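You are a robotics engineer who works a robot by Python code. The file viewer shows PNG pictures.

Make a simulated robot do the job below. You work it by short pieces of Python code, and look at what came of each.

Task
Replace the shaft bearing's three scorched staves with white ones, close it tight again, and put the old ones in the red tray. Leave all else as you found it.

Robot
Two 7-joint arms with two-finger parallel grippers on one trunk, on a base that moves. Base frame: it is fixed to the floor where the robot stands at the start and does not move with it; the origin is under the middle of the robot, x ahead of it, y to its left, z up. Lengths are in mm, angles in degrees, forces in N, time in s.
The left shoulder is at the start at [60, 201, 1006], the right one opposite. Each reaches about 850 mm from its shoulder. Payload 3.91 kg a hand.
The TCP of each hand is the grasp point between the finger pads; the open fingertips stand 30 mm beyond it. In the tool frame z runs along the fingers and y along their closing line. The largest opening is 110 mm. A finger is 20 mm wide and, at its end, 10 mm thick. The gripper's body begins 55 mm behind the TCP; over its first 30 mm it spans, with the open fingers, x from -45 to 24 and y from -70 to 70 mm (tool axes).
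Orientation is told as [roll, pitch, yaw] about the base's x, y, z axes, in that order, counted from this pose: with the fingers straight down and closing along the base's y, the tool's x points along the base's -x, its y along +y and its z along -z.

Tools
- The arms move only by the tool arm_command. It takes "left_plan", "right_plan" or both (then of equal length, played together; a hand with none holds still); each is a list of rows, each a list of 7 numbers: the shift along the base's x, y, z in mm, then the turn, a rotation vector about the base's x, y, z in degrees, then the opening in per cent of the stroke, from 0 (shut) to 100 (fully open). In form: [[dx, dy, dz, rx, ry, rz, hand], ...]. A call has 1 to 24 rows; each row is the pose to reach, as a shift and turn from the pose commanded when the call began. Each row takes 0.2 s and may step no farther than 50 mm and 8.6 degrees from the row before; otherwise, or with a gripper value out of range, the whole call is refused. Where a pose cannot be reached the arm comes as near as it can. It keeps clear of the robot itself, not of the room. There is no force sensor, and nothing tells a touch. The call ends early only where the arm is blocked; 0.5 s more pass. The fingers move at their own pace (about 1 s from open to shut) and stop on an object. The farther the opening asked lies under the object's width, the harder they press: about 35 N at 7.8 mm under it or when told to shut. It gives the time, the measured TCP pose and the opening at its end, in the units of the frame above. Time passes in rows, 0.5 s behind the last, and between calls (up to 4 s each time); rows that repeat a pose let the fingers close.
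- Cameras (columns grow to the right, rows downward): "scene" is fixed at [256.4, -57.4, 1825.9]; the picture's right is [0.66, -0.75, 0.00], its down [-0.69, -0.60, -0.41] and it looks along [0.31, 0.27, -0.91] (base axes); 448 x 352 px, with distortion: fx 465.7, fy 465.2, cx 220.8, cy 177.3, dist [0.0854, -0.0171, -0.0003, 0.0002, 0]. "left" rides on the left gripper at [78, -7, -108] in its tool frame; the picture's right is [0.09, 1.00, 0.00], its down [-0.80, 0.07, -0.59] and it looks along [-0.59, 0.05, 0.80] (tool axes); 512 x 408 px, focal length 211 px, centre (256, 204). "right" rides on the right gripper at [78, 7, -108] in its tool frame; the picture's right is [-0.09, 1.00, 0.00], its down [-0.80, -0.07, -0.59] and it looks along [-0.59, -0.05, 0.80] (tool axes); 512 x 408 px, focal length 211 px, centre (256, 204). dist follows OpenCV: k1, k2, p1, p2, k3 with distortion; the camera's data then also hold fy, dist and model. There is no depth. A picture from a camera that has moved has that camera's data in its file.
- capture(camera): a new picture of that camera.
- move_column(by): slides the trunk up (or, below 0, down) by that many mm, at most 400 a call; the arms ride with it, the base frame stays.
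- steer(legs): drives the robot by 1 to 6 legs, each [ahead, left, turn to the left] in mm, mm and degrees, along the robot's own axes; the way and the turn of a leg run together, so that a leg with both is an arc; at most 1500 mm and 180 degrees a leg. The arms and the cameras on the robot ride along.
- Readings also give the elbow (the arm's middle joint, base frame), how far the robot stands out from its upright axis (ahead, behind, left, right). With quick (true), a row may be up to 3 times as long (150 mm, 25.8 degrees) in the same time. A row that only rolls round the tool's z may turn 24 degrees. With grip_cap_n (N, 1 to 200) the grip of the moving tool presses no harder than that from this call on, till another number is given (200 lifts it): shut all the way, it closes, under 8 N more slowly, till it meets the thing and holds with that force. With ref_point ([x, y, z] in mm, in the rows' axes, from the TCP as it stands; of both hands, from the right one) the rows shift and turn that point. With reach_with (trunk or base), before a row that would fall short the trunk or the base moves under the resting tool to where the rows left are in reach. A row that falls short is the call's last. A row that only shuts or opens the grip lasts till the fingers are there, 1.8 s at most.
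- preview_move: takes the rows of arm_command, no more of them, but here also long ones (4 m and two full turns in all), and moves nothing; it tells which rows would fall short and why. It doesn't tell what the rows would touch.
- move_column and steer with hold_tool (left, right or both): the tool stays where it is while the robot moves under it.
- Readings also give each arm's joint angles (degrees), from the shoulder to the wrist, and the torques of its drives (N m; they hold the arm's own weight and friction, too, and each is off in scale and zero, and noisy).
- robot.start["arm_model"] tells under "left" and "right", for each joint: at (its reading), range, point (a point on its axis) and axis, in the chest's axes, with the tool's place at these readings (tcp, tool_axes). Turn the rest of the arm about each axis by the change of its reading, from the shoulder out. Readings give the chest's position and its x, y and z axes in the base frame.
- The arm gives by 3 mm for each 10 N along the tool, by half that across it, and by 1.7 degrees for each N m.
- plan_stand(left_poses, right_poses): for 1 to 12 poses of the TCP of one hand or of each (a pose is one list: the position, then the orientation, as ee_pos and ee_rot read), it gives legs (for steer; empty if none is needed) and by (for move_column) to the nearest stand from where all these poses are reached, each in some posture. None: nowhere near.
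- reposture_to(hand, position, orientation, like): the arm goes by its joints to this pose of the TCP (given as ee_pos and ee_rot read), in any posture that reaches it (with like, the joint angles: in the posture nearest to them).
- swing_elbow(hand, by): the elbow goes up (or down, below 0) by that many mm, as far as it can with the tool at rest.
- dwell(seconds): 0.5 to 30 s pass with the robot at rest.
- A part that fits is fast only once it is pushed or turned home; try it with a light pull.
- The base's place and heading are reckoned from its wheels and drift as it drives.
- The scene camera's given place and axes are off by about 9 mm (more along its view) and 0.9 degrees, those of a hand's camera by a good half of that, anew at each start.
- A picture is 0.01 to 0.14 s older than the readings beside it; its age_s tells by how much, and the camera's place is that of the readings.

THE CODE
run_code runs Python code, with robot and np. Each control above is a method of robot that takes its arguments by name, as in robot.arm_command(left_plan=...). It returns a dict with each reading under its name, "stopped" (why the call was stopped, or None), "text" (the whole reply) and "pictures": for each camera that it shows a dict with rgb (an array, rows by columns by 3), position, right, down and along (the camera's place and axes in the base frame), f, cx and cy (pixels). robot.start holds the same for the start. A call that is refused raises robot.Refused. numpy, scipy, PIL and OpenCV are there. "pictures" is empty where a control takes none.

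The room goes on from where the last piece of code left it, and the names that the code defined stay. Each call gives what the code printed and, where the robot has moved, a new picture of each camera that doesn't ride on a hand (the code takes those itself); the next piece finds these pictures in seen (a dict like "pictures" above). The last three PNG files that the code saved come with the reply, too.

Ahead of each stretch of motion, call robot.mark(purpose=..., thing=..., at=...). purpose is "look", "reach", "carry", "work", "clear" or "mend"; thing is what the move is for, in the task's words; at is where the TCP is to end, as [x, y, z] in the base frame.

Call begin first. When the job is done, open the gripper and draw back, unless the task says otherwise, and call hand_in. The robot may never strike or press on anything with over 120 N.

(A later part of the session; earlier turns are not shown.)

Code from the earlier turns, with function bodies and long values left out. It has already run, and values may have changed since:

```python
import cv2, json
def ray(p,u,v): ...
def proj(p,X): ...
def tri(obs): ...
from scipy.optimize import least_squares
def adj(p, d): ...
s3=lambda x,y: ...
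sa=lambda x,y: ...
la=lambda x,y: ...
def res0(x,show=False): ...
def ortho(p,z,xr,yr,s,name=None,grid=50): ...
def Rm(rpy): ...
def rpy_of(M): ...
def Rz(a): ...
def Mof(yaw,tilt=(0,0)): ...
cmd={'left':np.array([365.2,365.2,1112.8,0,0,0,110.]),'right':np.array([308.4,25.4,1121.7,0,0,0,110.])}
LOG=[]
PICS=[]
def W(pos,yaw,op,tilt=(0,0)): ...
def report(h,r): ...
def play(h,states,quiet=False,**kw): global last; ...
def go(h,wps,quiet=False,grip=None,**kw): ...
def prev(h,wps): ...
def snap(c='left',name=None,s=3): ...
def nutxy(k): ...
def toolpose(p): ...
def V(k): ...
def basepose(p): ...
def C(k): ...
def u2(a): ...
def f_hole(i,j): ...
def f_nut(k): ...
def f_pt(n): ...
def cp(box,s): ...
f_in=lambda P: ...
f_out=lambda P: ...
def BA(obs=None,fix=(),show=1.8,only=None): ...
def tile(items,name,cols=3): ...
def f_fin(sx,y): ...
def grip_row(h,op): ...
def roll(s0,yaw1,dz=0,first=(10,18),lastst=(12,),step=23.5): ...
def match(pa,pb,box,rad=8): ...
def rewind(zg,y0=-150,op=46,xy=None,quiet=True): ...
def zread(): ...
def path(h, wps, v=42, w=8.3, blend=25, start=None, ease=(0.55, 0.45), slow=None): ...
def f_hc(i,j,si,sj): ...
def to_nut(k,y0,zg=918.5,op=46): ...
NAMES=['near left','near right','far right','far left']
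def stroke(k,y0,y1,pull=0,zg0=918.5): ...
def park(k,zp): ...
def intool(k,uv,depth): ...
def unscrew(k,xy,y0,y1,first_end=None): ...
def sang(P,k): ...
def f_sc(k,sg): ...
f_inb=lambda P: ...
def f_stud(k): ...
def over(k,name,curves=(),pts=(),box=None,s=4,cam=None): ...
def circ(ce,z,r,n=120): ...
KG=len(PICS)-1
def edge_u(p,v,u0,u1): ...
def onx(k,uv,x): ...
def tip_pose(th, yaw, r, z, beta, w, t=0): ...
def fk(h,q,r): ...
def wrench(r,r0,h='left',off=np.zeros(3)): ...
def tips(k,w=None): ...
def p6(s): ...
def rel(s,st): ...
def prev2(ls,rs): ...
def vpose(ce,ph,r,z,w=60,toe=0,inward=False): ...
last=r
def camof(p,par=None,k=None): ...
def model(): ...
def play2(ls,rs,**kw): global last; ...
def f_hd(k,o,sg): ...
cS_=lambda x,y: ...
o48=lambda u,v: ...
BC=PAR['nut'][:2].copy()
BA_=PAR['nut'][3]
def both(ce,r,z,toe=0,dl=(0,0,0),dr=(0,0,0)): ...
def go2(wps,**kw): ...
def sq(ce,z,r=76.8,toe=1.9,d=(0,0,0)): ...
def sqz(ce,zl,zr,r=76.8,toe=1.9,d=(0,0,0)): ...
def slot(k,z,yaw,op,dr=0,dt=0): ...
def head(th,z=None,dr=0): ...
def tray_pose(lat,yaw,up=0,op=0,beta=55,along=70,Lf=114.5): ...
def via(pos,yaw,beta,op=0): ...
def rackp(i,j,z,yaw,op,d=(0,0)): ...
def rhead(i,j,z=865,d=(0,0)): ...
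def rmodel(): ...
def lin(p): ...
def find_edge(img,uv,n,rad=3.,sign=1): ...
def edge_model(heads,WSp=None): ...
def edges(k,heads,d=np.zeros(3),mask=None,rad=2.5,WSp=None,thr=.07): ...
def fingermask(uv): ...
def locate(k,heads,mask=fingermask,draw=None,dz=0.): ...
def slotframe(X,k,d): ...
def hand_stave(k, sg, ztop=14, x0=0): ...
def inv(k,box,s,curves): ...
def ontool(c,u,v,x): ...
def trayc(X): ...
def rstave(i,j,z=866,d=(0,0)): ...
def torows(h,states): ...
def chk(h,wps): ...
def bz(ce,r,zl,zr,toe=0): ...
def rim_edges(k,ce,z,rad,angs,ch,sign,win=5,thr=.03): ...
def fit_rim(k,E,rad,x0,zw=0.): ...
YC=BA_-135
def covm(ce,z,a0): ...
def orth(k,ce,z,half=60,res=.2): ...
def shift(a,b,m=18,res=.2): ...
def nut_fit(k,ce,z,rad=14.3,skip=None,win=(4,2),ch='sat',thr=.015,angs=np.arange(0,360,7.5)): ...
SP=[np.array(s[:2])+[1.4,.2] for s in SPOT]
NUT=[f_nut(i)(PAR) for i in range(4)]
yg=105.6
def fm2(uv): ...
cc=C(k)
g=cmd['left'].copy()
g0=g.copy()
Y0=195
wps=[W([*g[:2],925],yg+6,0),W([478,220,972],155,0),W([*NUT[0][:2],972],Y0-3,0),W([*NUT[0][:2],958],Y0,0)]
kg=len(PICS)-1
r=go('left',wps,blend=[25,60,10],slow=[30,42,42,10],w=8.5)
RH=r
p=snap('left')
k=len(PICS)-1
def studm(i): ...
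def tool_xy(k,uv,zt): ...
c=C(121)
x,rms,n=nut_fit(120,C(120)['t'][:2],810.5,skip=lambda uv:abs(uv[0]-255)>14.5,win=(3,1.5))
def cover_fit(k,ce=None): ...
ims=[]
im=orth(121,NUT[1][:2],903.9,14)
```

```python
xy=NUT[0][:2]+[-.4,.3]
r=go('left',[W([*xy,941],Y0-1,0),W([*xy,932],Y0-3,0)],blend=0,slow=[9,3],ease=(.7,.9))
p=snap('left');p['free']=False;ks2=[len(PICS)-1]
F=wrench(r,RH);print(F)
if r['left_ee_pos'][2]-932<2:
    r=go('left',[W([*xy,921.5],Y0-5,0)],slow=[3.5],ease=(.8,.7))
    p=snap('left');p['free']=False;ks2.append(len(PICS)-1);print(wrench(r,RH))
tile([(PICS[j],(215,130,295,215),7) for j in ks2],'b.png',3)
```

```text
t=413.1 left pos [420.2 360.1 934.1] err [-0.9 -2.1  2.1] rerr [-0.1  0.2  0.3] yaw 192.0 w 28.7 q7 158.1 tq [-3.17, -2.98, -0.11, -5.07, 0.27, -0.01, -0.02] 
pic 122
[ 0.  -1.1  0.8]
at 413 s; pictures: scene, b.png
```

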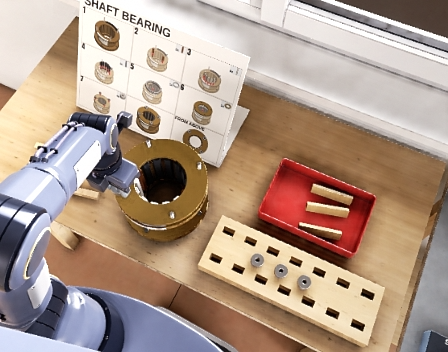

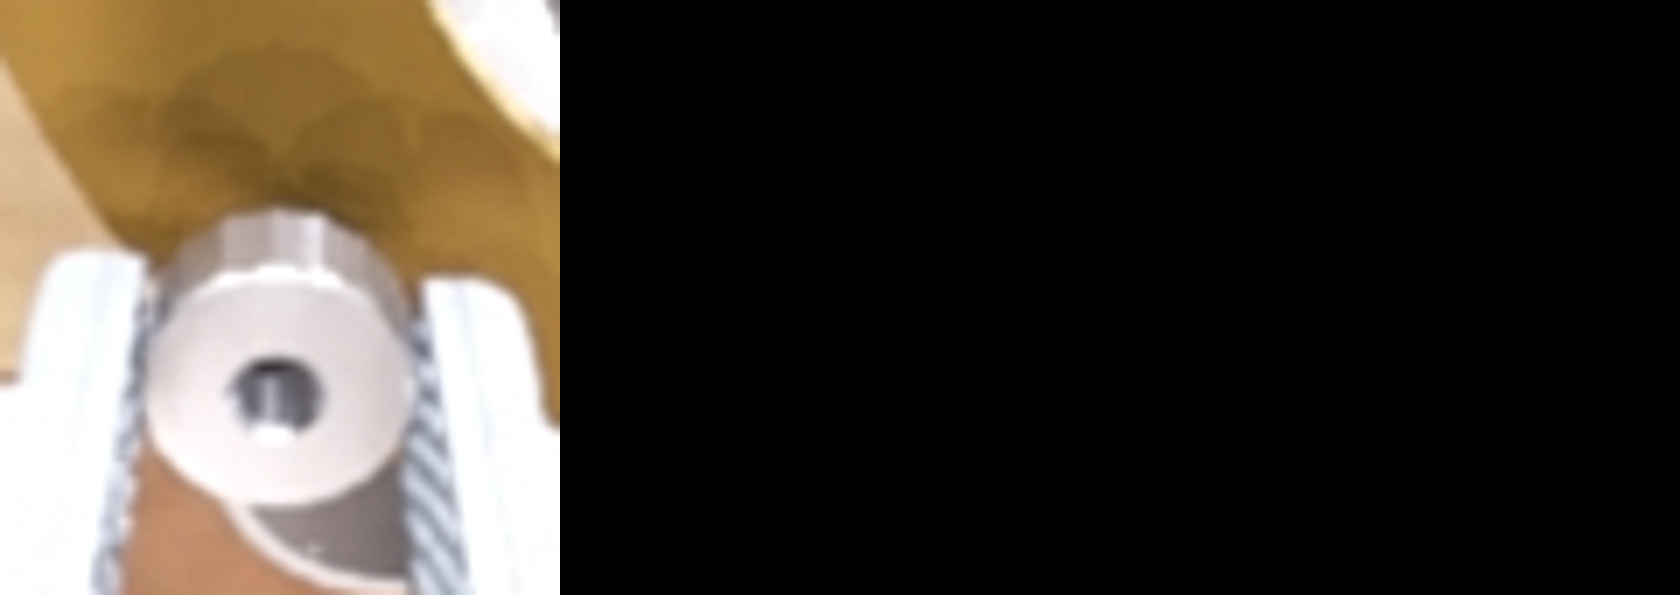

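```python
def cov3(k,draw=None):
    c=C(k);x=np.r_[BC,885.2]
    for w_ in (3.5,1.8):
        ok=lambda e: not(e[1][1]>150 and 190<e[1][0]<320)
        Es=[]
        for rad,ch,sg,th in ((104.2,'b',-1,.02),(58.8,'g',1,.03),):
            for e in rim_edges(k,x[:2],x[2],rad,np.arange(0,360,3.),ch,sg,w_,th):
                if ok(e): Es.append((rad,)+e)
        R_=np.array([e[0] for e in Es]);a=np.array([u2(e[1]) for e in Es]);U=np.array([e[2] for e in Es]);N=np.array([e[3] for e in Es])
        f=lambda q:((U-proj(c,q+R_[:,None]*a))*N).sum(1)
        s=least_squares(f,x,loss='soft_l1',f_scale=.3);x=s.x
    return x-np.r_[BC,885.2],round(float(np.median(np.abs(s.fun))),2),len(Es),int((R_<80).sum())
for k in (121,122):
    d,rms,n,n2=cov3(k);print(k,d,rms,n,n2,'tcp rel. stud',C(k)['t']-d-np.r_[NUT[0][:2],0])
over(122,'a.png',covm(BC,885.2,BA_)+sum([studm(i) for i in range(4)],[]),box=(150,0,470,240),s=4.5);
print(last['left_joint angles'],last['left_elbow'],RH['left_joint angles'],RH['left_elbow'])
```

```text
121 [-1.  -1.2 -0.6] 0.23 104 52 tcp rel. stud [  0.9   0.5 958.5]
122 [-1.7 -1.9 -0.9] 0.3 98 54 tcp rel. stud [  0.1   0.5 934.1]
[-71.1, 32.0, -84.9, 122.1, 15.9, 51.6, 158.1] [217.0, 226.7, 1332.0] [-76.1, 24.6, -85.1, 119.7, 5.6, 55.3, 171.4] [187.9, 255.6, 1339.8]
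at 413 s; pictures: a.png
```

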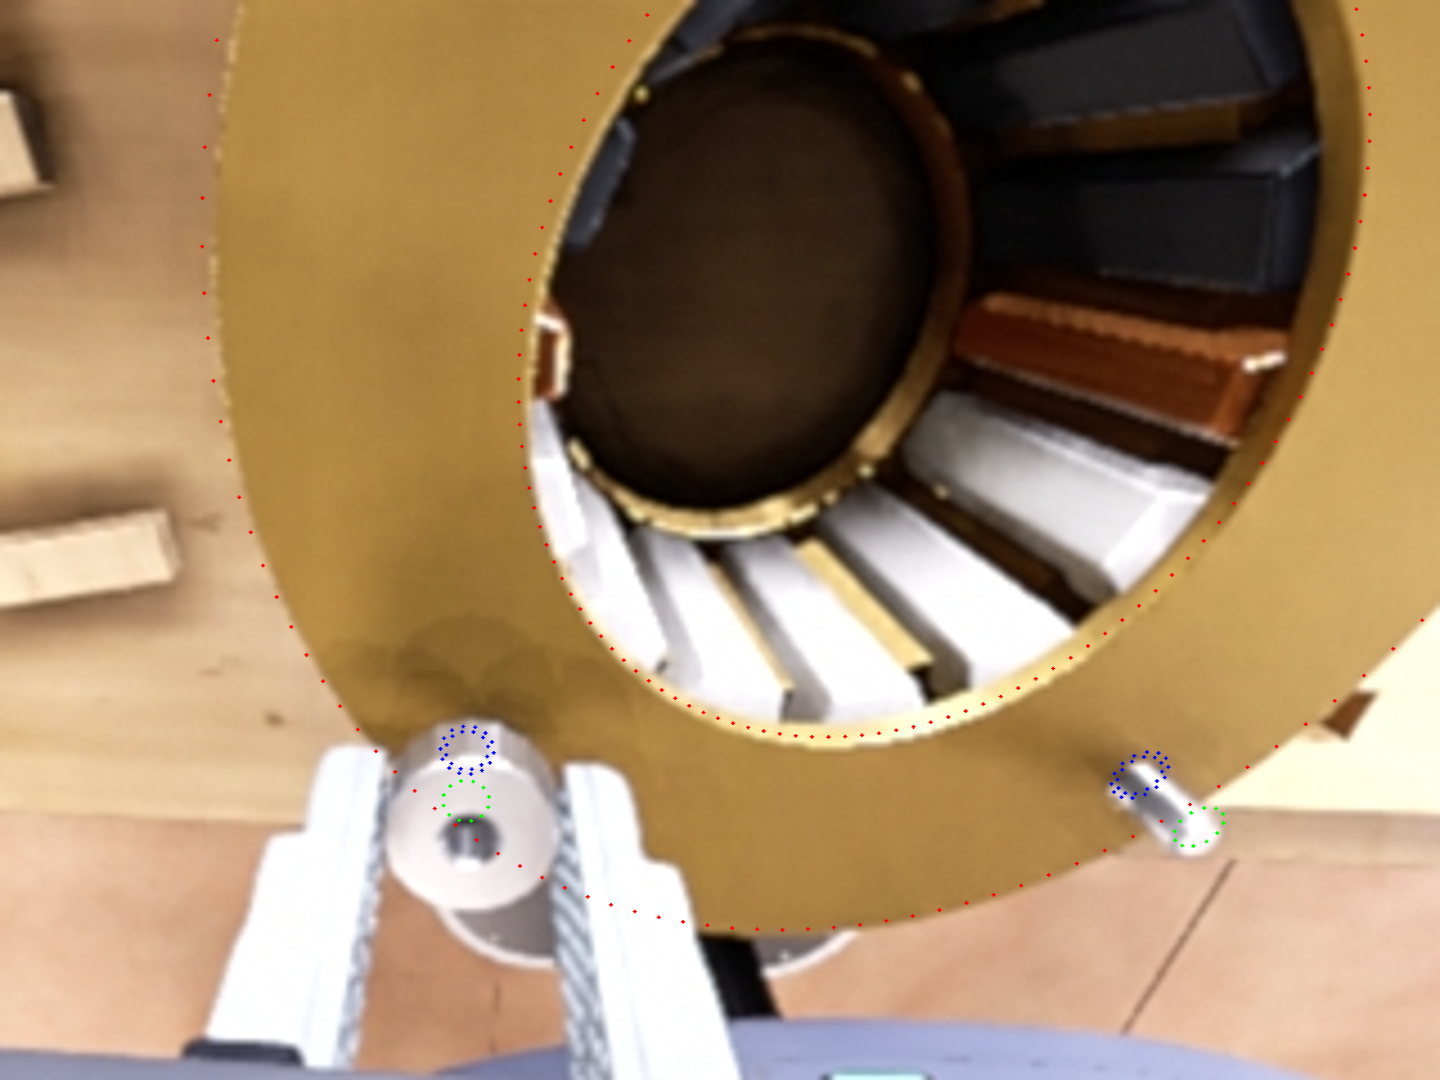

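```python
RH2=r
r=go('left',[W([*xy,921],Y0-3,0)],slow=[3.5],ease=(.8,.7))
p=snap('left');p['free']=False;k=len(PICS)-1;print(wrench(r,RH2))
d,rms,n,n2=cov3(k);print(k,d,rms,n,n2,'tcp rel. stud',C(k)['t']-d-np.r_[NUT[0][:2],0])
tile([(PICS[j],(215,130,295,215),7) for j in (122,k,13)],'b.png',3)
rows=roll(cmd['left'].copy(),-165,dz=-1.3,first=(8,16));prev('left',rows)
```

```text
t=414.1 left pos [420.4 361.1 925.5] err [-0.7 -1.1  4.5] rerr [-0.1  0.1  0.2] yaw 192.0 w 28.7 q7 153.1 tq [-3.48, -3.27, -0.22, -2.84, 0.3, 0.18, 0.01] 
pic 123
[-1.2 -0.5 -5.4]
123 [-1.1 -1.2 -0.2] 0.28 95 53 tcp rel. stud [ -0.2   0.8 924.5]
every row is in reach
at 414 s; pictures: scene, b.png
```

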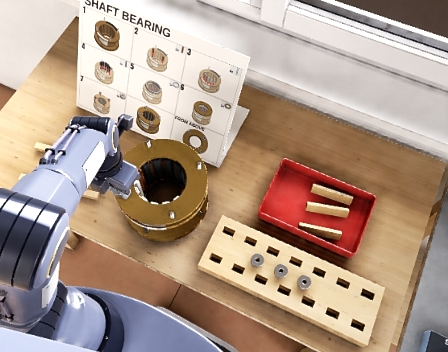

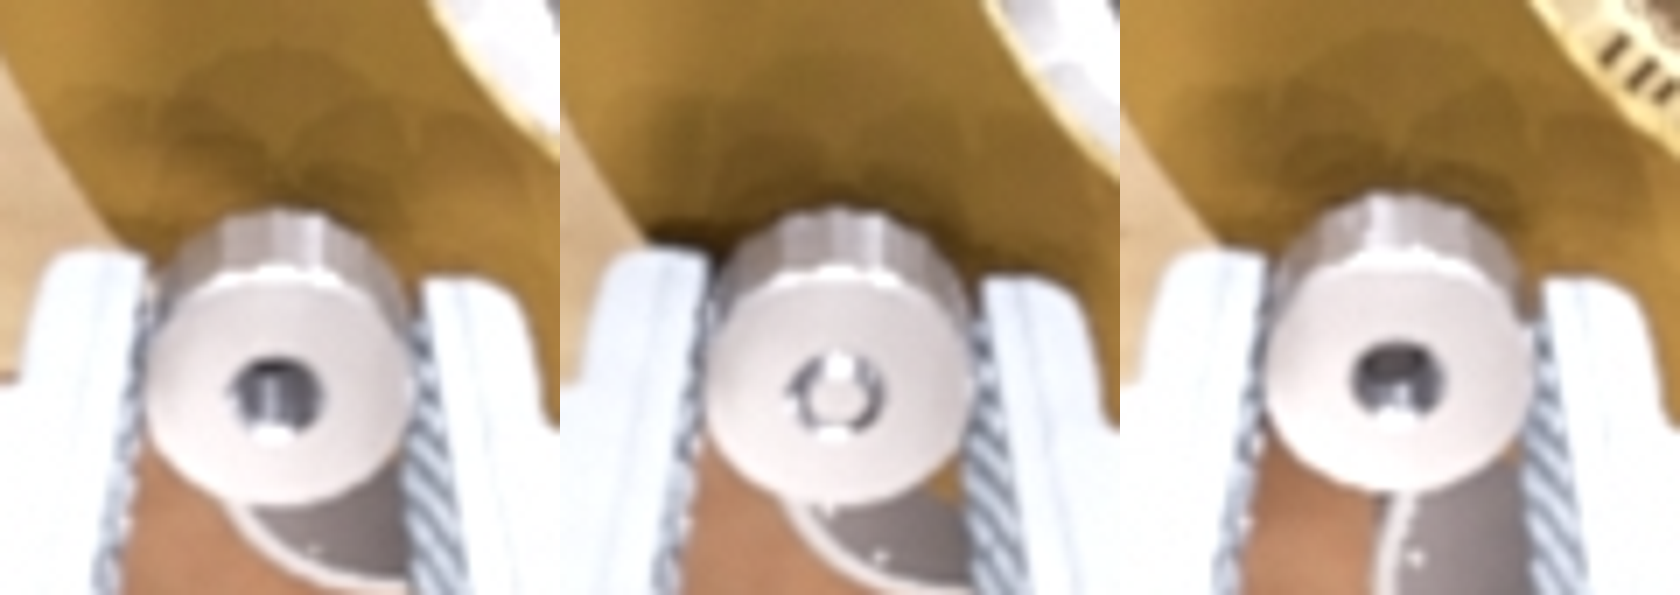

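```python
PITCH=1.4;DONE={0:0};SH={0:[]}
def rec(i,r):
    p=snap('left');p['free']=False;k=len(PICS)-1;SH[i].append(k)
    try:
        d,rms,n,n2=cov3(k);z=C(k)['t'][2]-d[2]
    except Exception: z=np.nan
    print('nut',i,'turned',round(DONE[i]),'tq7',r['left_joint torques'][6],'w',r['left_gripper_width'],'zread',r['left_ee_pos'][2],'zpic',round(z,1))
def cw(i,y1,first=(8,16),lastst=(12,),step=23.5):
    s=cmd['left'].copy();a=s[3]-y1
    r=play('left',roll(s,y1,dz=-PITCH*a/360,first=first,lastst=lastst,step=step));DONE[i]+=a;rec(i,r);return r
def regrip(i,y0,xy=None,op=40):
    zg=max(924.3-PITCH*DONE[i]/360,918.7)-.5
    o=grip_row('left',op);back=roll(o,y0,dz=zg-o[2],first=(14,),lastst=(12,))
    if xy is not None:
        for j,b in enumerate(back): b[:2]=o[:2]+(np.array(xy)-o[:2])*(j+1)/len(back)
    g=back[-1].copy();g[6]=0
    return play('left',[o]+back+[g],True)
robot.mark(purpose='work',thing='near left nut, screwed down and tightened',at=[*map(float,xy),918.5])
cw(0,-165)
print(last['left_joint angles'])
regrip(0,192);print(last['left_joint angles'])
cw(0,-165)
tile([(PICS[j],(225,145,285,210),8) for j in [123]+SH[0]],'b.png',3)
```

```text
t=417.9 left pos [419.7 361.2 922.1] err [-1.4 -1.   2.5] rerr [-0.1 -0.   0.6] yaw -165.0 w 28.7 q7 -160.8 tq [-2.56, -3.96, 2.74, -3.63, 0.15, -0.56, -0.01] 
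pic 124
nut 0 turned 357 tq7 -0.01 w 28.7 zread 922.1 zpic 923.1
[-19.2, 9.7, -17.4, 123.0, -22.3, 50.6, -160.8]
[-69.0, 34.2, -83.9, 122.8, 18.8, 50.1, 155.1]
t=426.8 left pos [420.1 362.6 921.3] err [-1.   0.4  0.3] rerr [-0.1  0.2 -0.1] yaw -165.0 w 28.6 q7 -161.4 tq [-3.26, -5.53, 3.16, -3.82, 0.35, -0.29, -0.01] 
pic 125
nut 0 turned 714 tq7 -0.01 w 28.6 zread 921.3 zpic 922.3
at 427 s; pictures: scene, b.png
```

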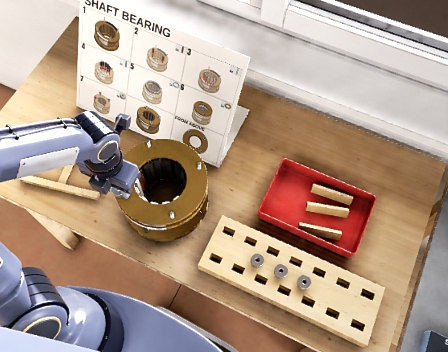

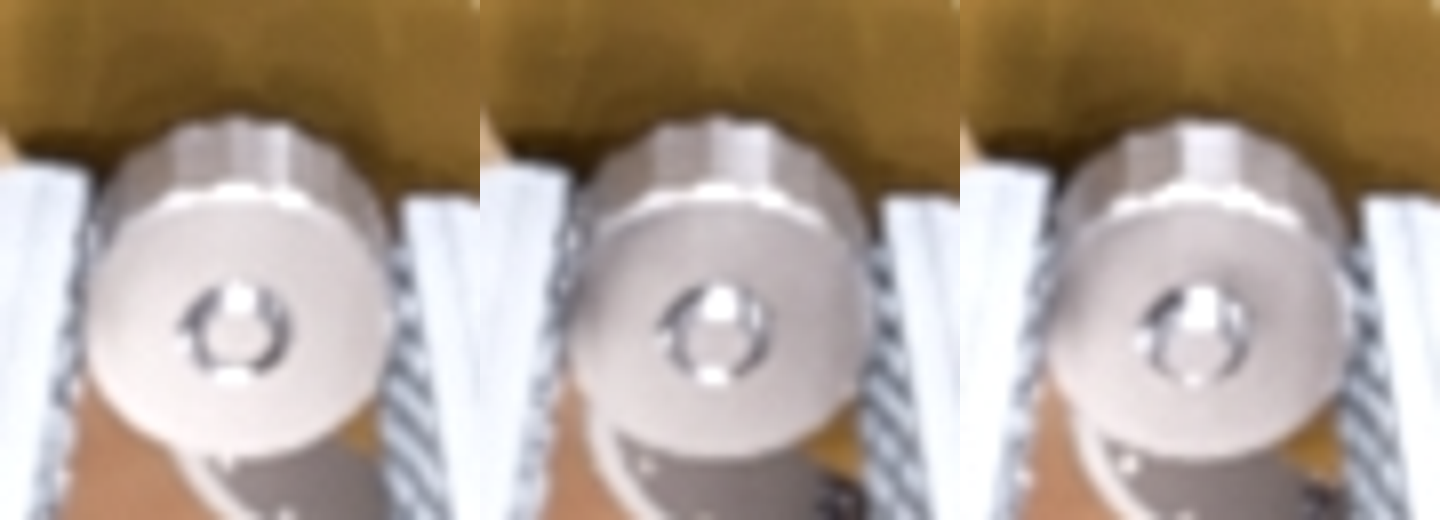

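```python
regrip(0,204);print(last['left_joint angles'])
cw(0,-173)
regrip(0,204);print(last['left_joint angles'])
cw(0,-173,lastst=(16,10,6))
tile([(PICS[j],(225,145,285,210),6) for j in SH[0]+[2,3]],'b.png',3)
```

```text
[-69.8, 41.3, -89.1, 122.8, 27.9, 53.1, 158.0]
t=435.9 left pos [420.2 361.9 919.4] err [-0.9 -0.3 -0.2] rerr [-0.3  0.1 -0.1] yaw -173.0 w 28.6 q7 -169.2 tq [-2.82, -4.88, 2.79, -4.36, 0.06, -0.5, 0.0] 
pic 126
nut 0 turned 1091 tq7 0.0 w 28.6 zread 919.4 zpic 921.3
[-69.2, 43.1, -89.5, 123.1, 30.2, 53.3, 156.3]
t=445.2 left pos [420.8 362.8 919. ] err [-0.3  0.6  0.9] rerr [-0.1  0.2  0.5] yaw -173.0 w 26.9 q7 -168.6 tq [-4.06, -4.57, 3.51, -3.86, 0.13, 0.07, -0.22] 
pic 127
nut 0 turned 1468 tq7 -0.22 w 26.9 zread 919.0 zpic 919.2
at 445 s; pictures: scene, b.png
```

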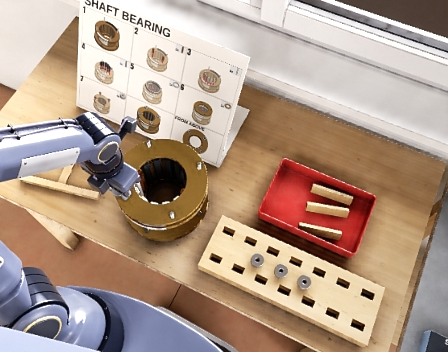

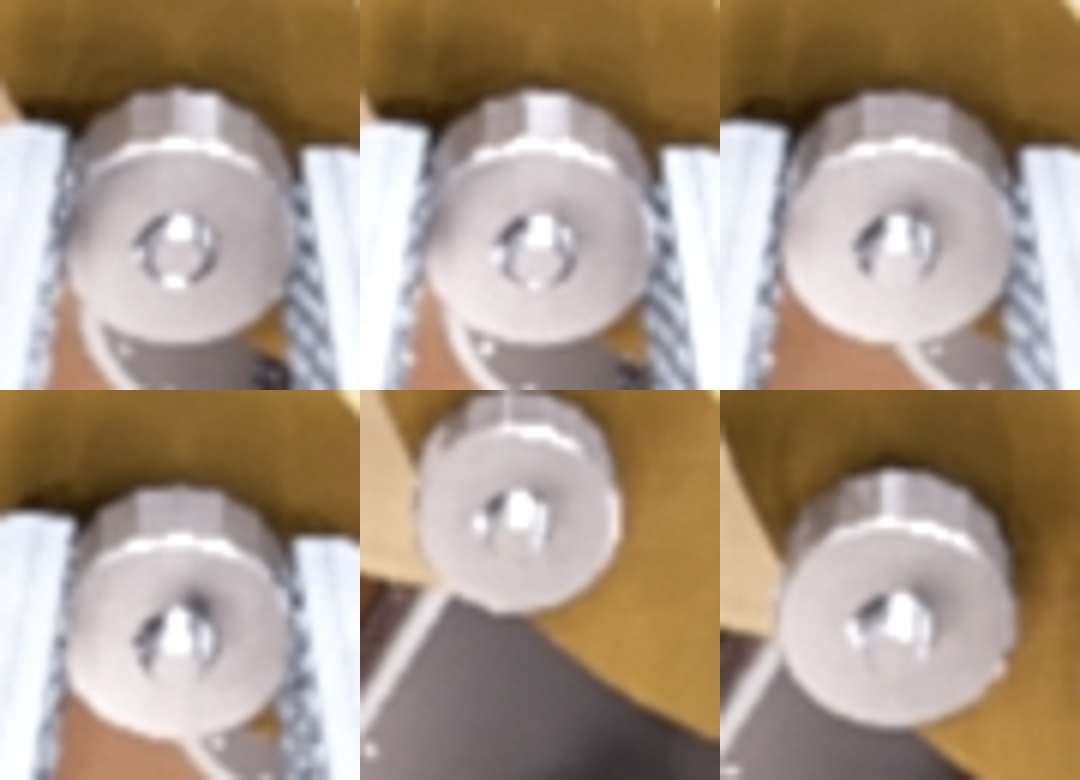

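```python
for h,c_,r_ in LOG[-9:]: print(round(r_['t']),c_[[2,3,6]],r_['left_gripper_width'],r_['left_joint angles'][6],r_['left_joint torques'][6])
print(last['text'])
tile([(PICS[j],(230,150,280,210),12) for j in (126,127)],'b.png',2)
```

```text
413 [932. 192.   0.] 28.7 158.1 -0.02
414 [921. 192.   0.] 28.7 153.1 0.01
418 [ 919.6 -165.     0. ] 28.7 -160.8 -0.01
423 [922.4 192.    0. ] 28.6 155.1 -0.02
427 [ 921. -165.    0.] 28.6 -161.4 -0.01
432 [921. 204.   0.] 28.7 158.0 -0.01
436 [ 919.6 -173.     0. ] 28.6 -169.2 0.0
441 [919.6 204.    0. ] 26.9 156.3 0.05
445 [ 918.1 -173.     0. ] 26.9 -168.6 -0.22
t: 445.2
left_ee_pos: [420.8, 362.8, 919.0]
left_ee_rot: [0.1, -0.2, -172.5]
left_gripper_width: 26.9
left_joint angles: [-18.6, 10.2, -17.1, 123.2, -22.5, 50.0, -168.6]
left_joint torques: [-4.06, -4.57, 3.51, -3.86, 0.13, 0.07, -0.22]
left_elbow: [181.5, 379.0, 1323.1]
right_ee_pos: [446.1, -275.9, 1118.8]
right_ee_rot: [0.0, 0.2, 5.1]
right_gripper_width: 59.9
right_joint angles: [-25.4, -26.5, -27.7, 101.6, -32.7, 100.6, 1.5]
right_joint torques: [-0.17, 3.15, 2.38, -7.18, -0.03, -0.04, 0.01]
right_elbow: [143.8, -314.0, 1267.6]
left joints allow a turn about the tool's z of: [0.0, -360.0]
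trunk travel left (down, up): [-449.0, 141.0]
robot x, y, heading: [134.1, 61.8, 13.0]
stands out: [449.0, 287.0, 361.0, 459.0]
chest position: [136.2, 62.8, 1004.9]
chest axes: [[0.9747, 0.2234, -0.0007], [-0.2234, 0.9747, 0.0002], [0.0007, 0.0, 1.0]]
at 445 s; pictures: b.png
```

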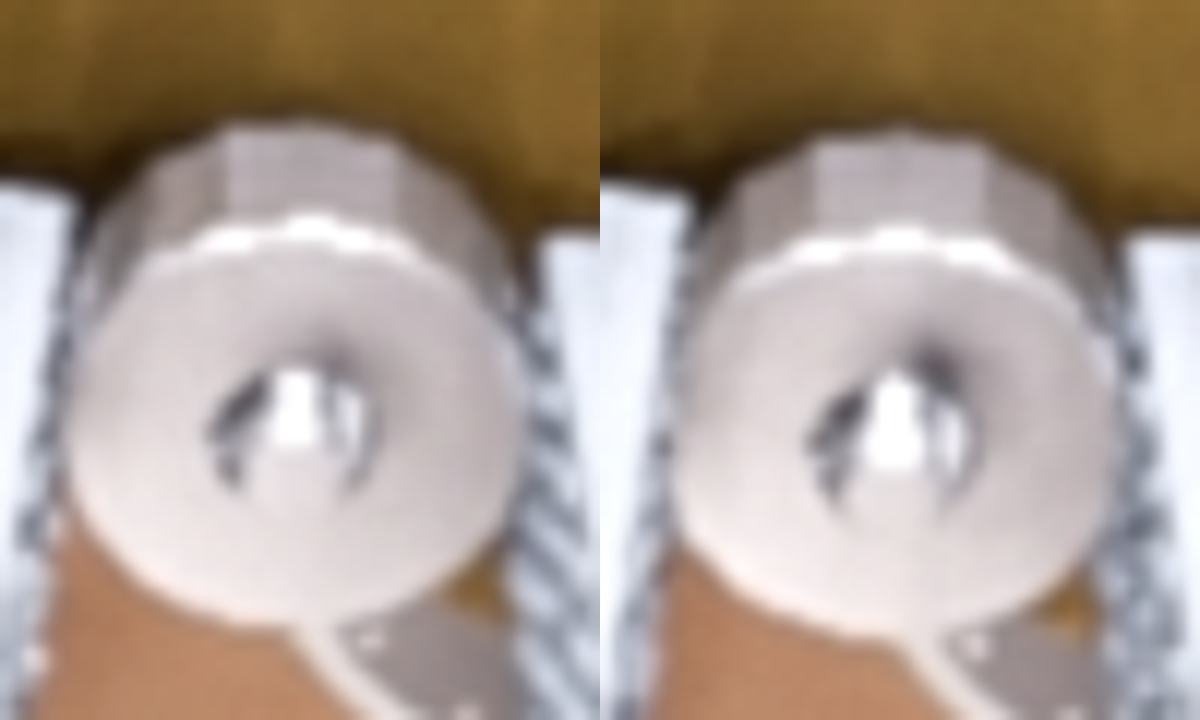

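```python
r=regrip(0,-83);print(r['left_gripper_width'],r['left_joint torques'][6])
for j in range(4):
    r=cw(0,cmd['left'][3]-15,first=(),lastst=(),step=7.5)
    if r['left_gripper_width']>27.8 or r['left_joint torques'][6]<-.6: break
tile([(PICS[j],(230,150,280,210),7) for j in SH[0][3:]],'b.png',3)
```

```text
27.2 0.0
t=448.7 left pos [421.  360.8 917.3] err [-0.1 -1.4 -0.8] rerr [ 0.1 -0.1  1.4] yaw -98.0 w 27.1 q7 -94.6 tq [-3.65, -5.23, 3.42, -5.49, -0.58, -0.45, -0.62] 
pic 128
nut 0 turned 1483 tq7 -0.62 w 27.1 zread 917.3 zpic 920.0
at 449 s; pictures: scene, b.png
```

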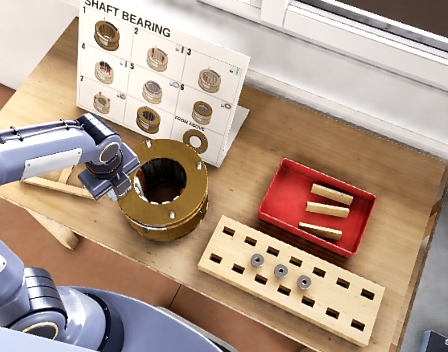

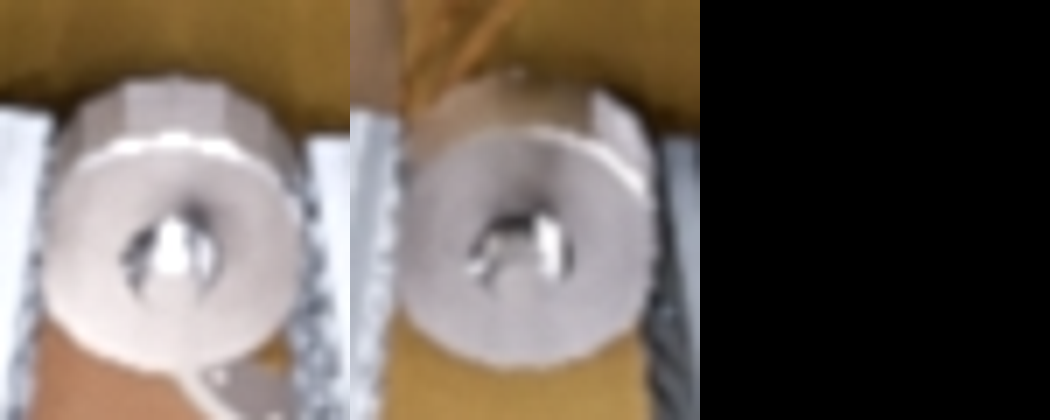

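```python
r=cw(0,cmd['left'][3]-10,first=(),lastst=(),step=5)
tile([(PICS[j],(230,150,280,210),12) for j in SH[0][4:]],'b.png',2)
```

```text
t=449.5 left pos [420.8 360.8 917.3] err [-0.3 -1.4 -0.8] rerr [0.1 0.1 1.5] yaw -108.0 w 26.8 q7 -104.1 tq [-3.78, -5.65, 3.45, -5.54, -0.68, -0.44, -0.74] 
pic 129
nut 0 turned 1493 tq7 -0.74 w 26.8 zread 917.3 zpic 919.4
at 449 s; pictures: scene, b.png
```

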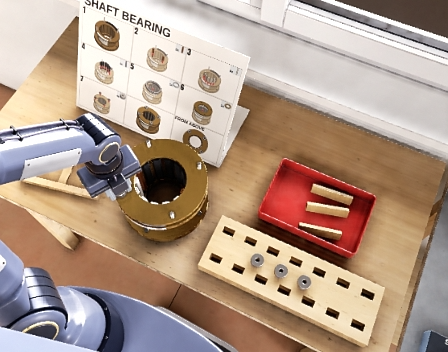

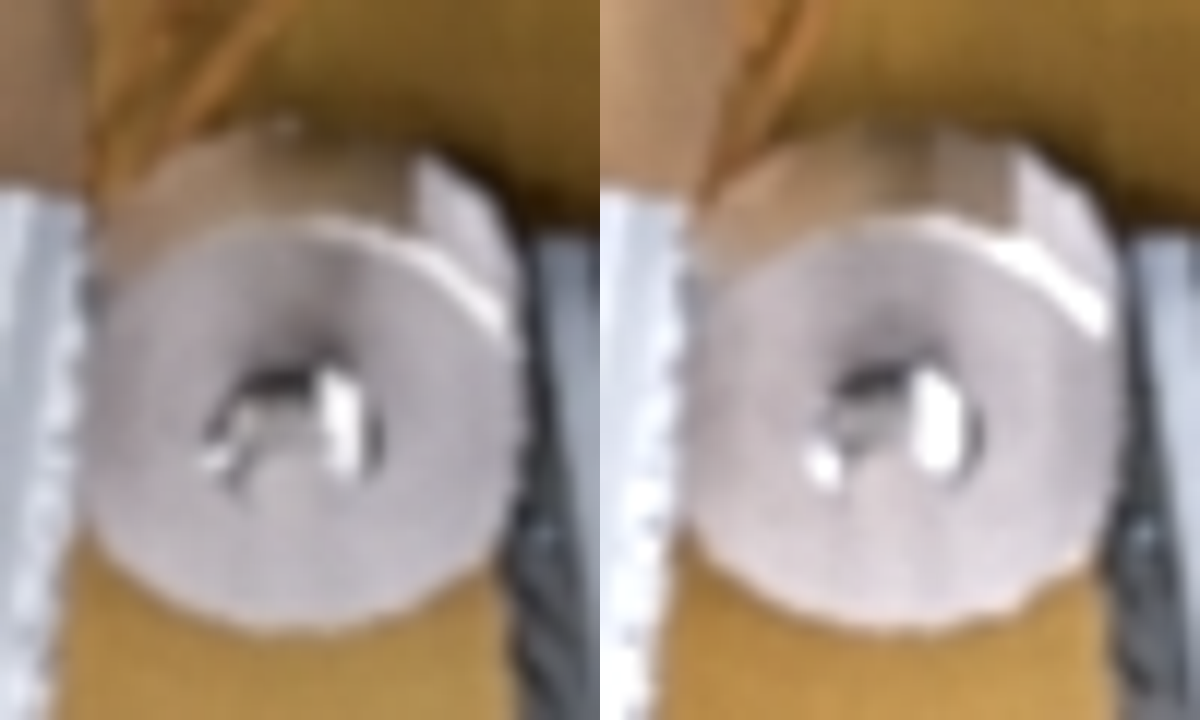

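```python
r=cw(0,cmd['left'][3]-15,first=(),lastst=(),step=7.5)
tile([(PICS[j],(230,150,280,210),9) for j in SH[0][4:]],'b.png',3)
```

```text
t=450.2 left pos [420.5 361.3 917.5] err [-0.6 -0.9 -0.5] rerr [0.1 0.1 1.4] yaw -123.0 w 27.7 q7 -119.1 tq [-3.72, -5.45, 3.02, -4.6, -0.53, -0.54, -0.54] 
pic 130
nut 0 turned 1508 tq7 -0.54 w 27.7 zread 917.5 zpic 913.8
at 450 s; pictures: scene, b.png
```

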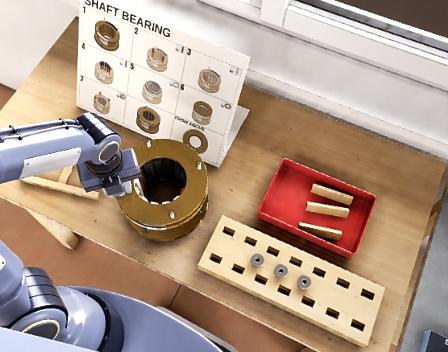

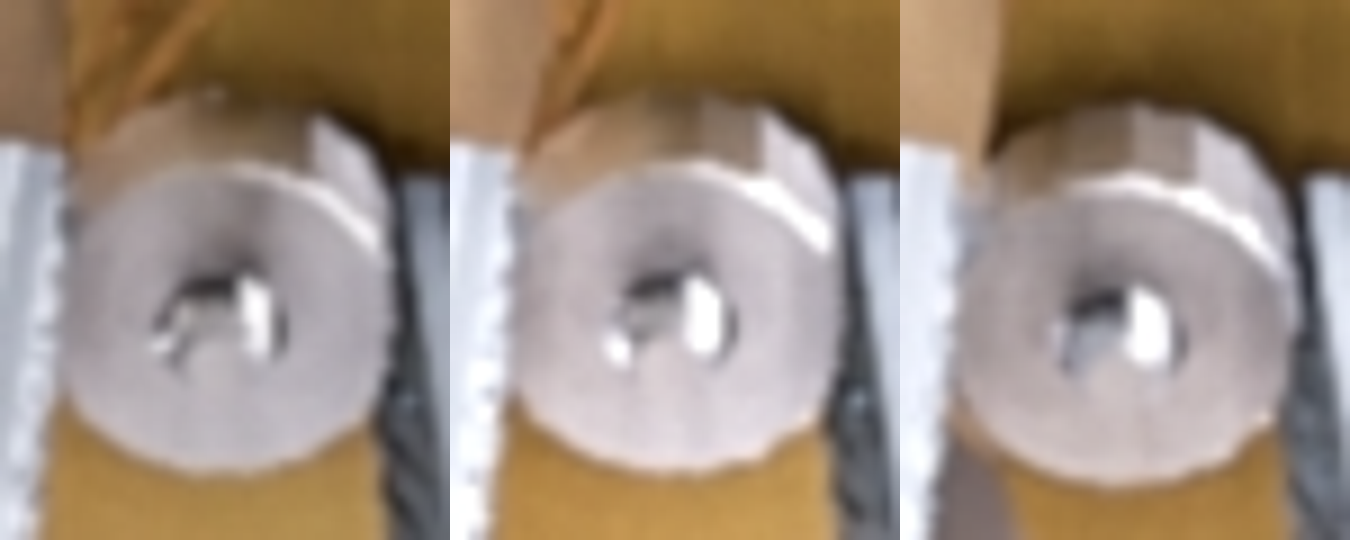

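```python
def to_rack(i,yg,d=(-.8,-.5)):
    c=cmd['left'].copy();g0=SP[i]+d;dy=yg-c[3];o=grip_row('left',42)
    wps=[W([c[0],c[1],966],c[3]+.14*dy,44),W([g0[0],g0[1]+8,955],c[3]+.8*dy,46),W([*g0,850],yg,46)]
    chk('left',wps)
    robot.mark(purpose='clear',thing='tightened nut',at=[float(c[0]),float(c[1]),960.])
    play('left',[o],True)
    robot.mark(purpose='reach',thing=NAMES[i]+' nut, on the rack',at=[*map(float,g0),830.])
    r=go('left',wps,blend=[22,45],slow=[24,42,28],w=8.5)
    p=snap('left');k=len(PICS)-1
    x,rms,n=nut_fit(k,g0,810.5);cc=C(k);off=x[:2]-cc['t'][:2];print(x,rms,n,'nut - tcp',off,'in tool',np.r_[off,0]@cc['M'])
    over(k,'a.png',[(circ(x[:2],810.5,x[2],24),(255,0,0))],[(np.r_[cc['t'][:2],810.5],(0,0,255))],box=(215,135,295,215),s=8)
    return off,cc['M']
off,M_=to_rack(2,15.6)
p=snap('scene');over(len(PICS)-1,'b.png',covm(BC,885.2,BA_),box=(100,130,230,250),s=8);
```

```text
every row is in reach
t=455.3 left pos [532.9  -6.6 850.7] err [-0.4 -1.7  0.7] rerr [0.1 0.1 0.2] yaw 15.6 w 45.8 q7 41.7 tq [-3.82, -15.66, -0.75, -4.7, -0.03, 0.08, -0.02] 
pic 131
[534.5  -4.5  14.2] 0.42 48 nut - tcp [1.1 1.1] in tool [-1.4  0.8  0. ]
pic 132
at 455 s; pictures: scene, a.png, b.png
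```

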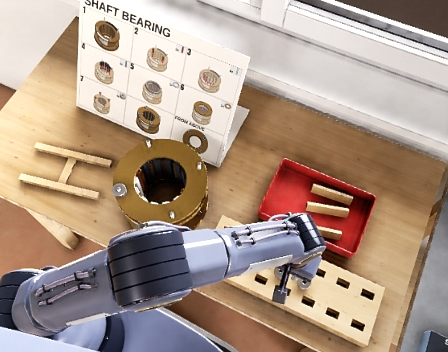

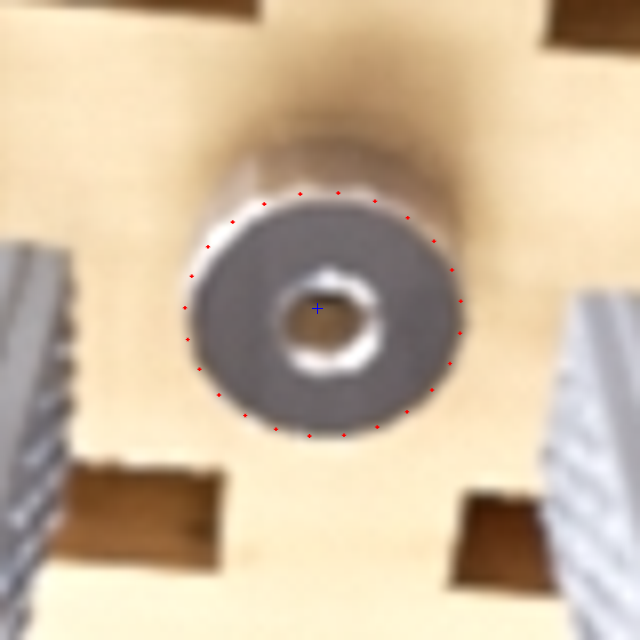

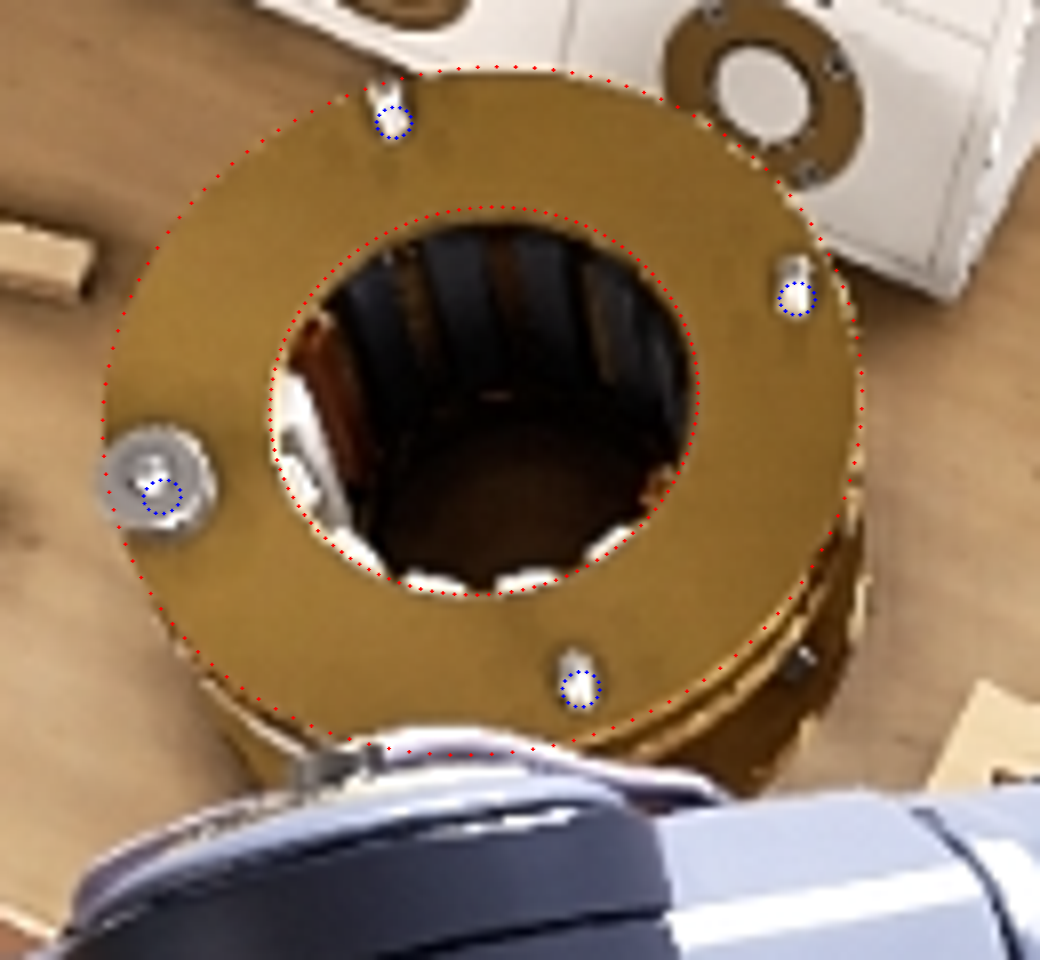

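```python
def pick(i,off,M_,Y0):
    global RH,KG,KH
    g=cmd['left'].copy();g[:2]+=off-.3*M_[:2,0]*0+M_[:2,0]*(-.3);g[2]=830.3;g0=g.copy();g0[6]=0;yg=g[3];dy=Y0-yg
    n=NUT[i][:2];mid=g[:2]*.45+n*.55
    wps=[W([*g[:2],925],yg+.12*dy,0),W([*mid,972],yg+.58*dy,0),W([*n,972],Y0-5,0),W([*n,958],Y0,0)]
    chk('left',[g]+wps+[W([*n,922],Y0,0)])
    r=play('left',path('left',[g],slow=[10])+[g0]);p=snap('left');p['free']=False;KG=len(PICS)-1
    assert 25<r['left_gripper_width']<30.5
    robot.mark(purpose='carry',thing=NAMES[i]+' nut, onto its stud',at=[*map(float,n),924.5])
    r=go('left',wps,blend=[25,60,10],slow=[30,42,42,10],w=8.5);RH=r
    p=snap('left');KH=k=len(PICS)-1
    x,rms,m_=nut_fit(KG,C(KG)['t'][:2],810.5,skip=lambda uv:abs(uv[0]-255)>14.5,win=(3,1.5));inh=np.r_[x[:2]-C(KG)['t'][:2],0]@C(KG)['M']
    d,rms2,n1,n2=cov3(k)
    print('nut in hand',inh,rms,'grip height',C(KG)['t'][2]-796.9,'tcp-stud(model)',C(k)['t']-NUT[i],'cover seen off by',d,rms2,n1,n2)
    ims=[]
    im=orth(k,n,885.2,14);cv2.circle(im,(70,70),20,(0,0,255),1);cv2.circle(im,(70,70),27,(255,0,0),1)
    a=over(k,'a.png',covm(BC,885.2,BA_)+sum([studm(j) for j in range(4)],[]),box=(60,0,450,240),s=3.8)
    tile([(im,(0,0,140,140),4),(PICS[KG],(215,135,295,215),7),(PICS[k],(215,135,295,215),7)],'b.png',3)
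pick(2,off,M_,150)
```

```text
every row is in reach
t=457.9 left pos [535.3  -3.8 829.7] err [ 0.6 -0.  -0.6] rerr [ 0.2  0.3 -0. ] yaw 15.6 w 28.3 q7 41.0 tq [-3.83, -15.96, -0.87, -4.85, -0.02, 0.11, 0.01] 
pic 133
t=462.2 left pos [579.5 271.7 958.5] err [ 0.  -0.2  0.5] rerr [0.  0.4 0.1] yaw 150.0 w 28.3 q7 125.9 tq [-5.2, -11.65, -2.94, -4.99, -0.05, -0.02, -0.02] 
pic 134
nut in hand [ 0.8 -0.7 -0. ] 0.3 grip height 33.101236395047636 tcp-stud(model) [ 0.3 -0.1 60.1] cover seen off by [-2.8  0.  -1.6] 0.11 47 0
at 462 s; pictures: scene, a.png, b.png
```

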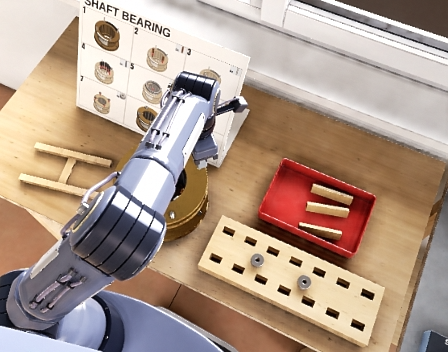

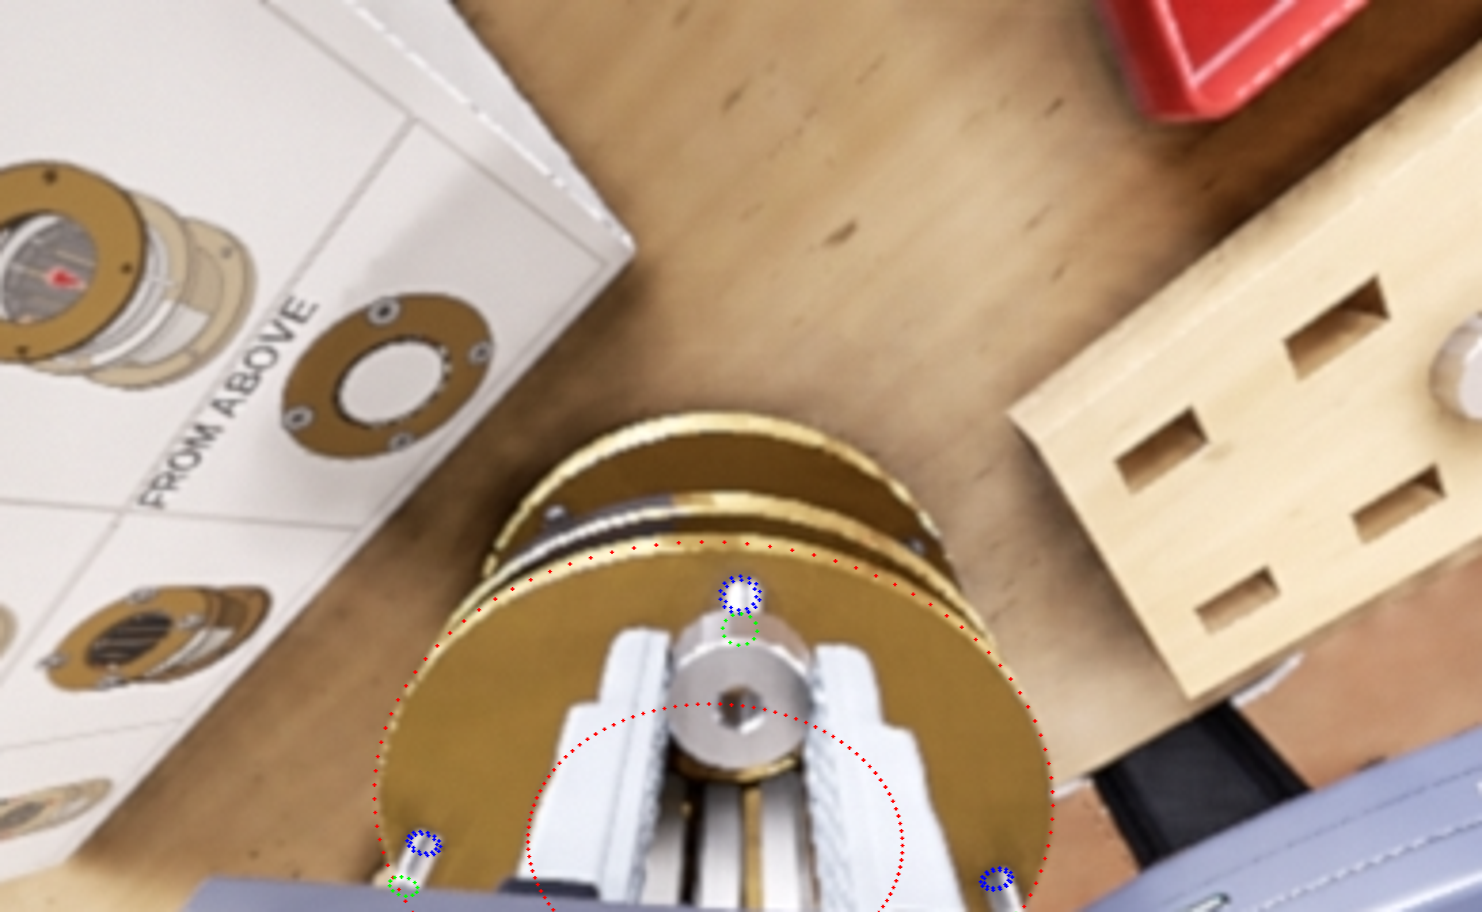

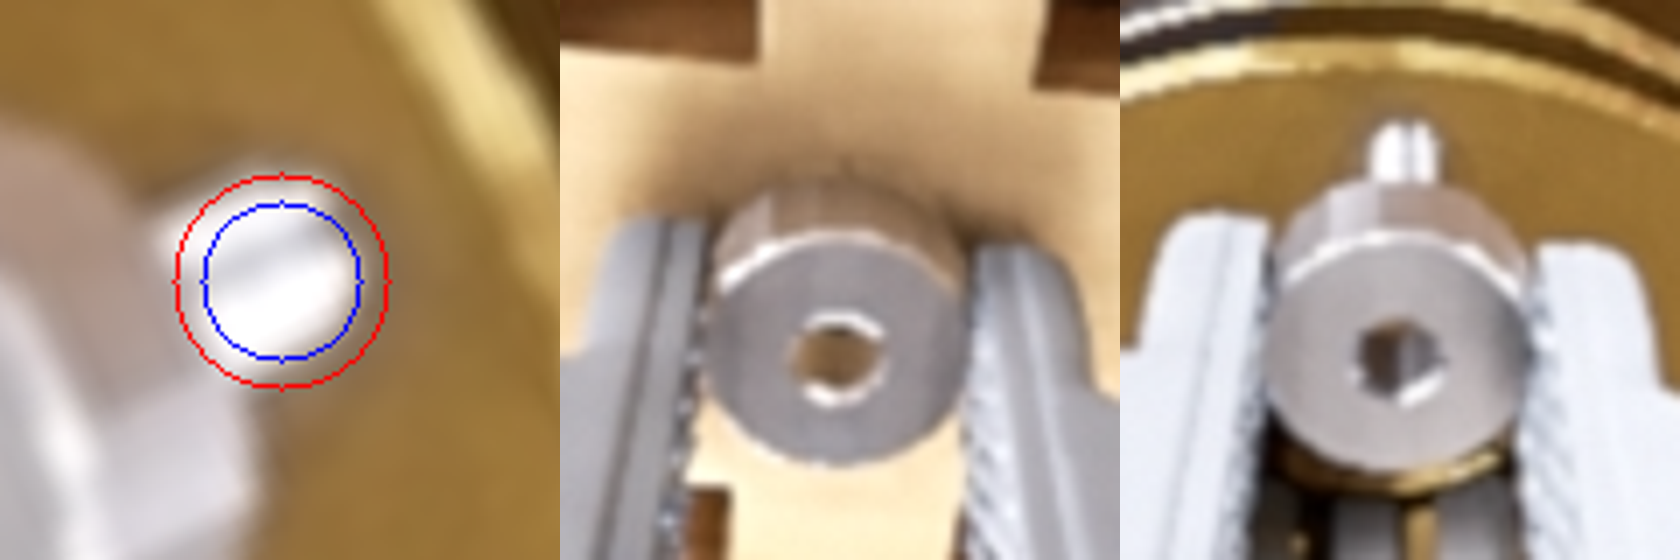

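```python
def put(i,corr):
    global XY
    XY=cmd['left'][:2]+corr;Y=cmd['left'][3];DONE[i]=0;SH[i]=[]
    r=go('left',[W([*XY,941],Y,0),W([*XY,932],Y,0)],blend=0,slow=[9,3],ease=(.7,.9))
    F=wrench(r,RH);print(F)
    p=snap('left');p['free']=False;SH[i].append(len(PICS)-1)
    if not(r['left_ee_pos'][2]-932<2.8 and F[2]>-7): return False
    r2=go('left',[W([*XY,921],Y,0)],slow=[3.5],ease=(.8,.7));print(wrench(r2,r))
    p=snap('left');p['free']=False;SH[i].append(len(PICS)-1)
    return 922.3<r2['left_ee_pos'][2]<926.5
ok=put(2,[-1.,-.25]);print(ok)
if ok:
    chk('left',roll(cmd['left'].copy(),-173))
    robot.mark(purpose='work',thing='far right nut, screwed down and tightened',at=[*map(float,XY),918.5])
    cw(2,-173);print(last['left_joint angles'])
    prev('left',roll(cmd['left'].copy(),187))
tile([(PICS[j],(225,145,285,210),8) for j in SH[2]],'b.png',3)
```

```text
t=463.8 left pos [579.5 270.9 931.5] err [ 1.  -0.8 -0.5] rerr [0.  0.4 0.1] yaw 150.0 w 28.3 q7 124.7 tq [-4.81, -11.1, -2.47, -5.06, 0.27, -0.18, -0.01] 
[ 1.2 -1.1 -2.3]
pic 135
t=464.7 left pos [578.  271.8 923.3] err [-0.5  0.1  2.3] rerr [0.  0.4 0. ] yaw 150.0 w 28.0 q7 124.2 tq [-4.27, -10.1, -1.94, -4.47, 0.28, -0.25, 0.01] 
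[ 0.4 -0.  -3.4]
pic 136
True
every row is in reach
t=468.3 left pos [578.1 271.5 922. ] err [-0.4 -0.2  2.3] rerr [-0.2  0.1  0.3] yaw -173.0 w 27.6 q7 -151.4 tq [-4.58, -11.15, 3.35, -4.6, -0.17, -0.34, 0.01] 
pic 137
nut 2 turned 323 tq7 0.01 w 27.6 zread 922.0 zpic 924.9
[-10.9, 35.5, 9.2, 93.4, -27.6, 61.3, -151.4]
every row is in reach
at 468 s; pictures: scene, b.png
```

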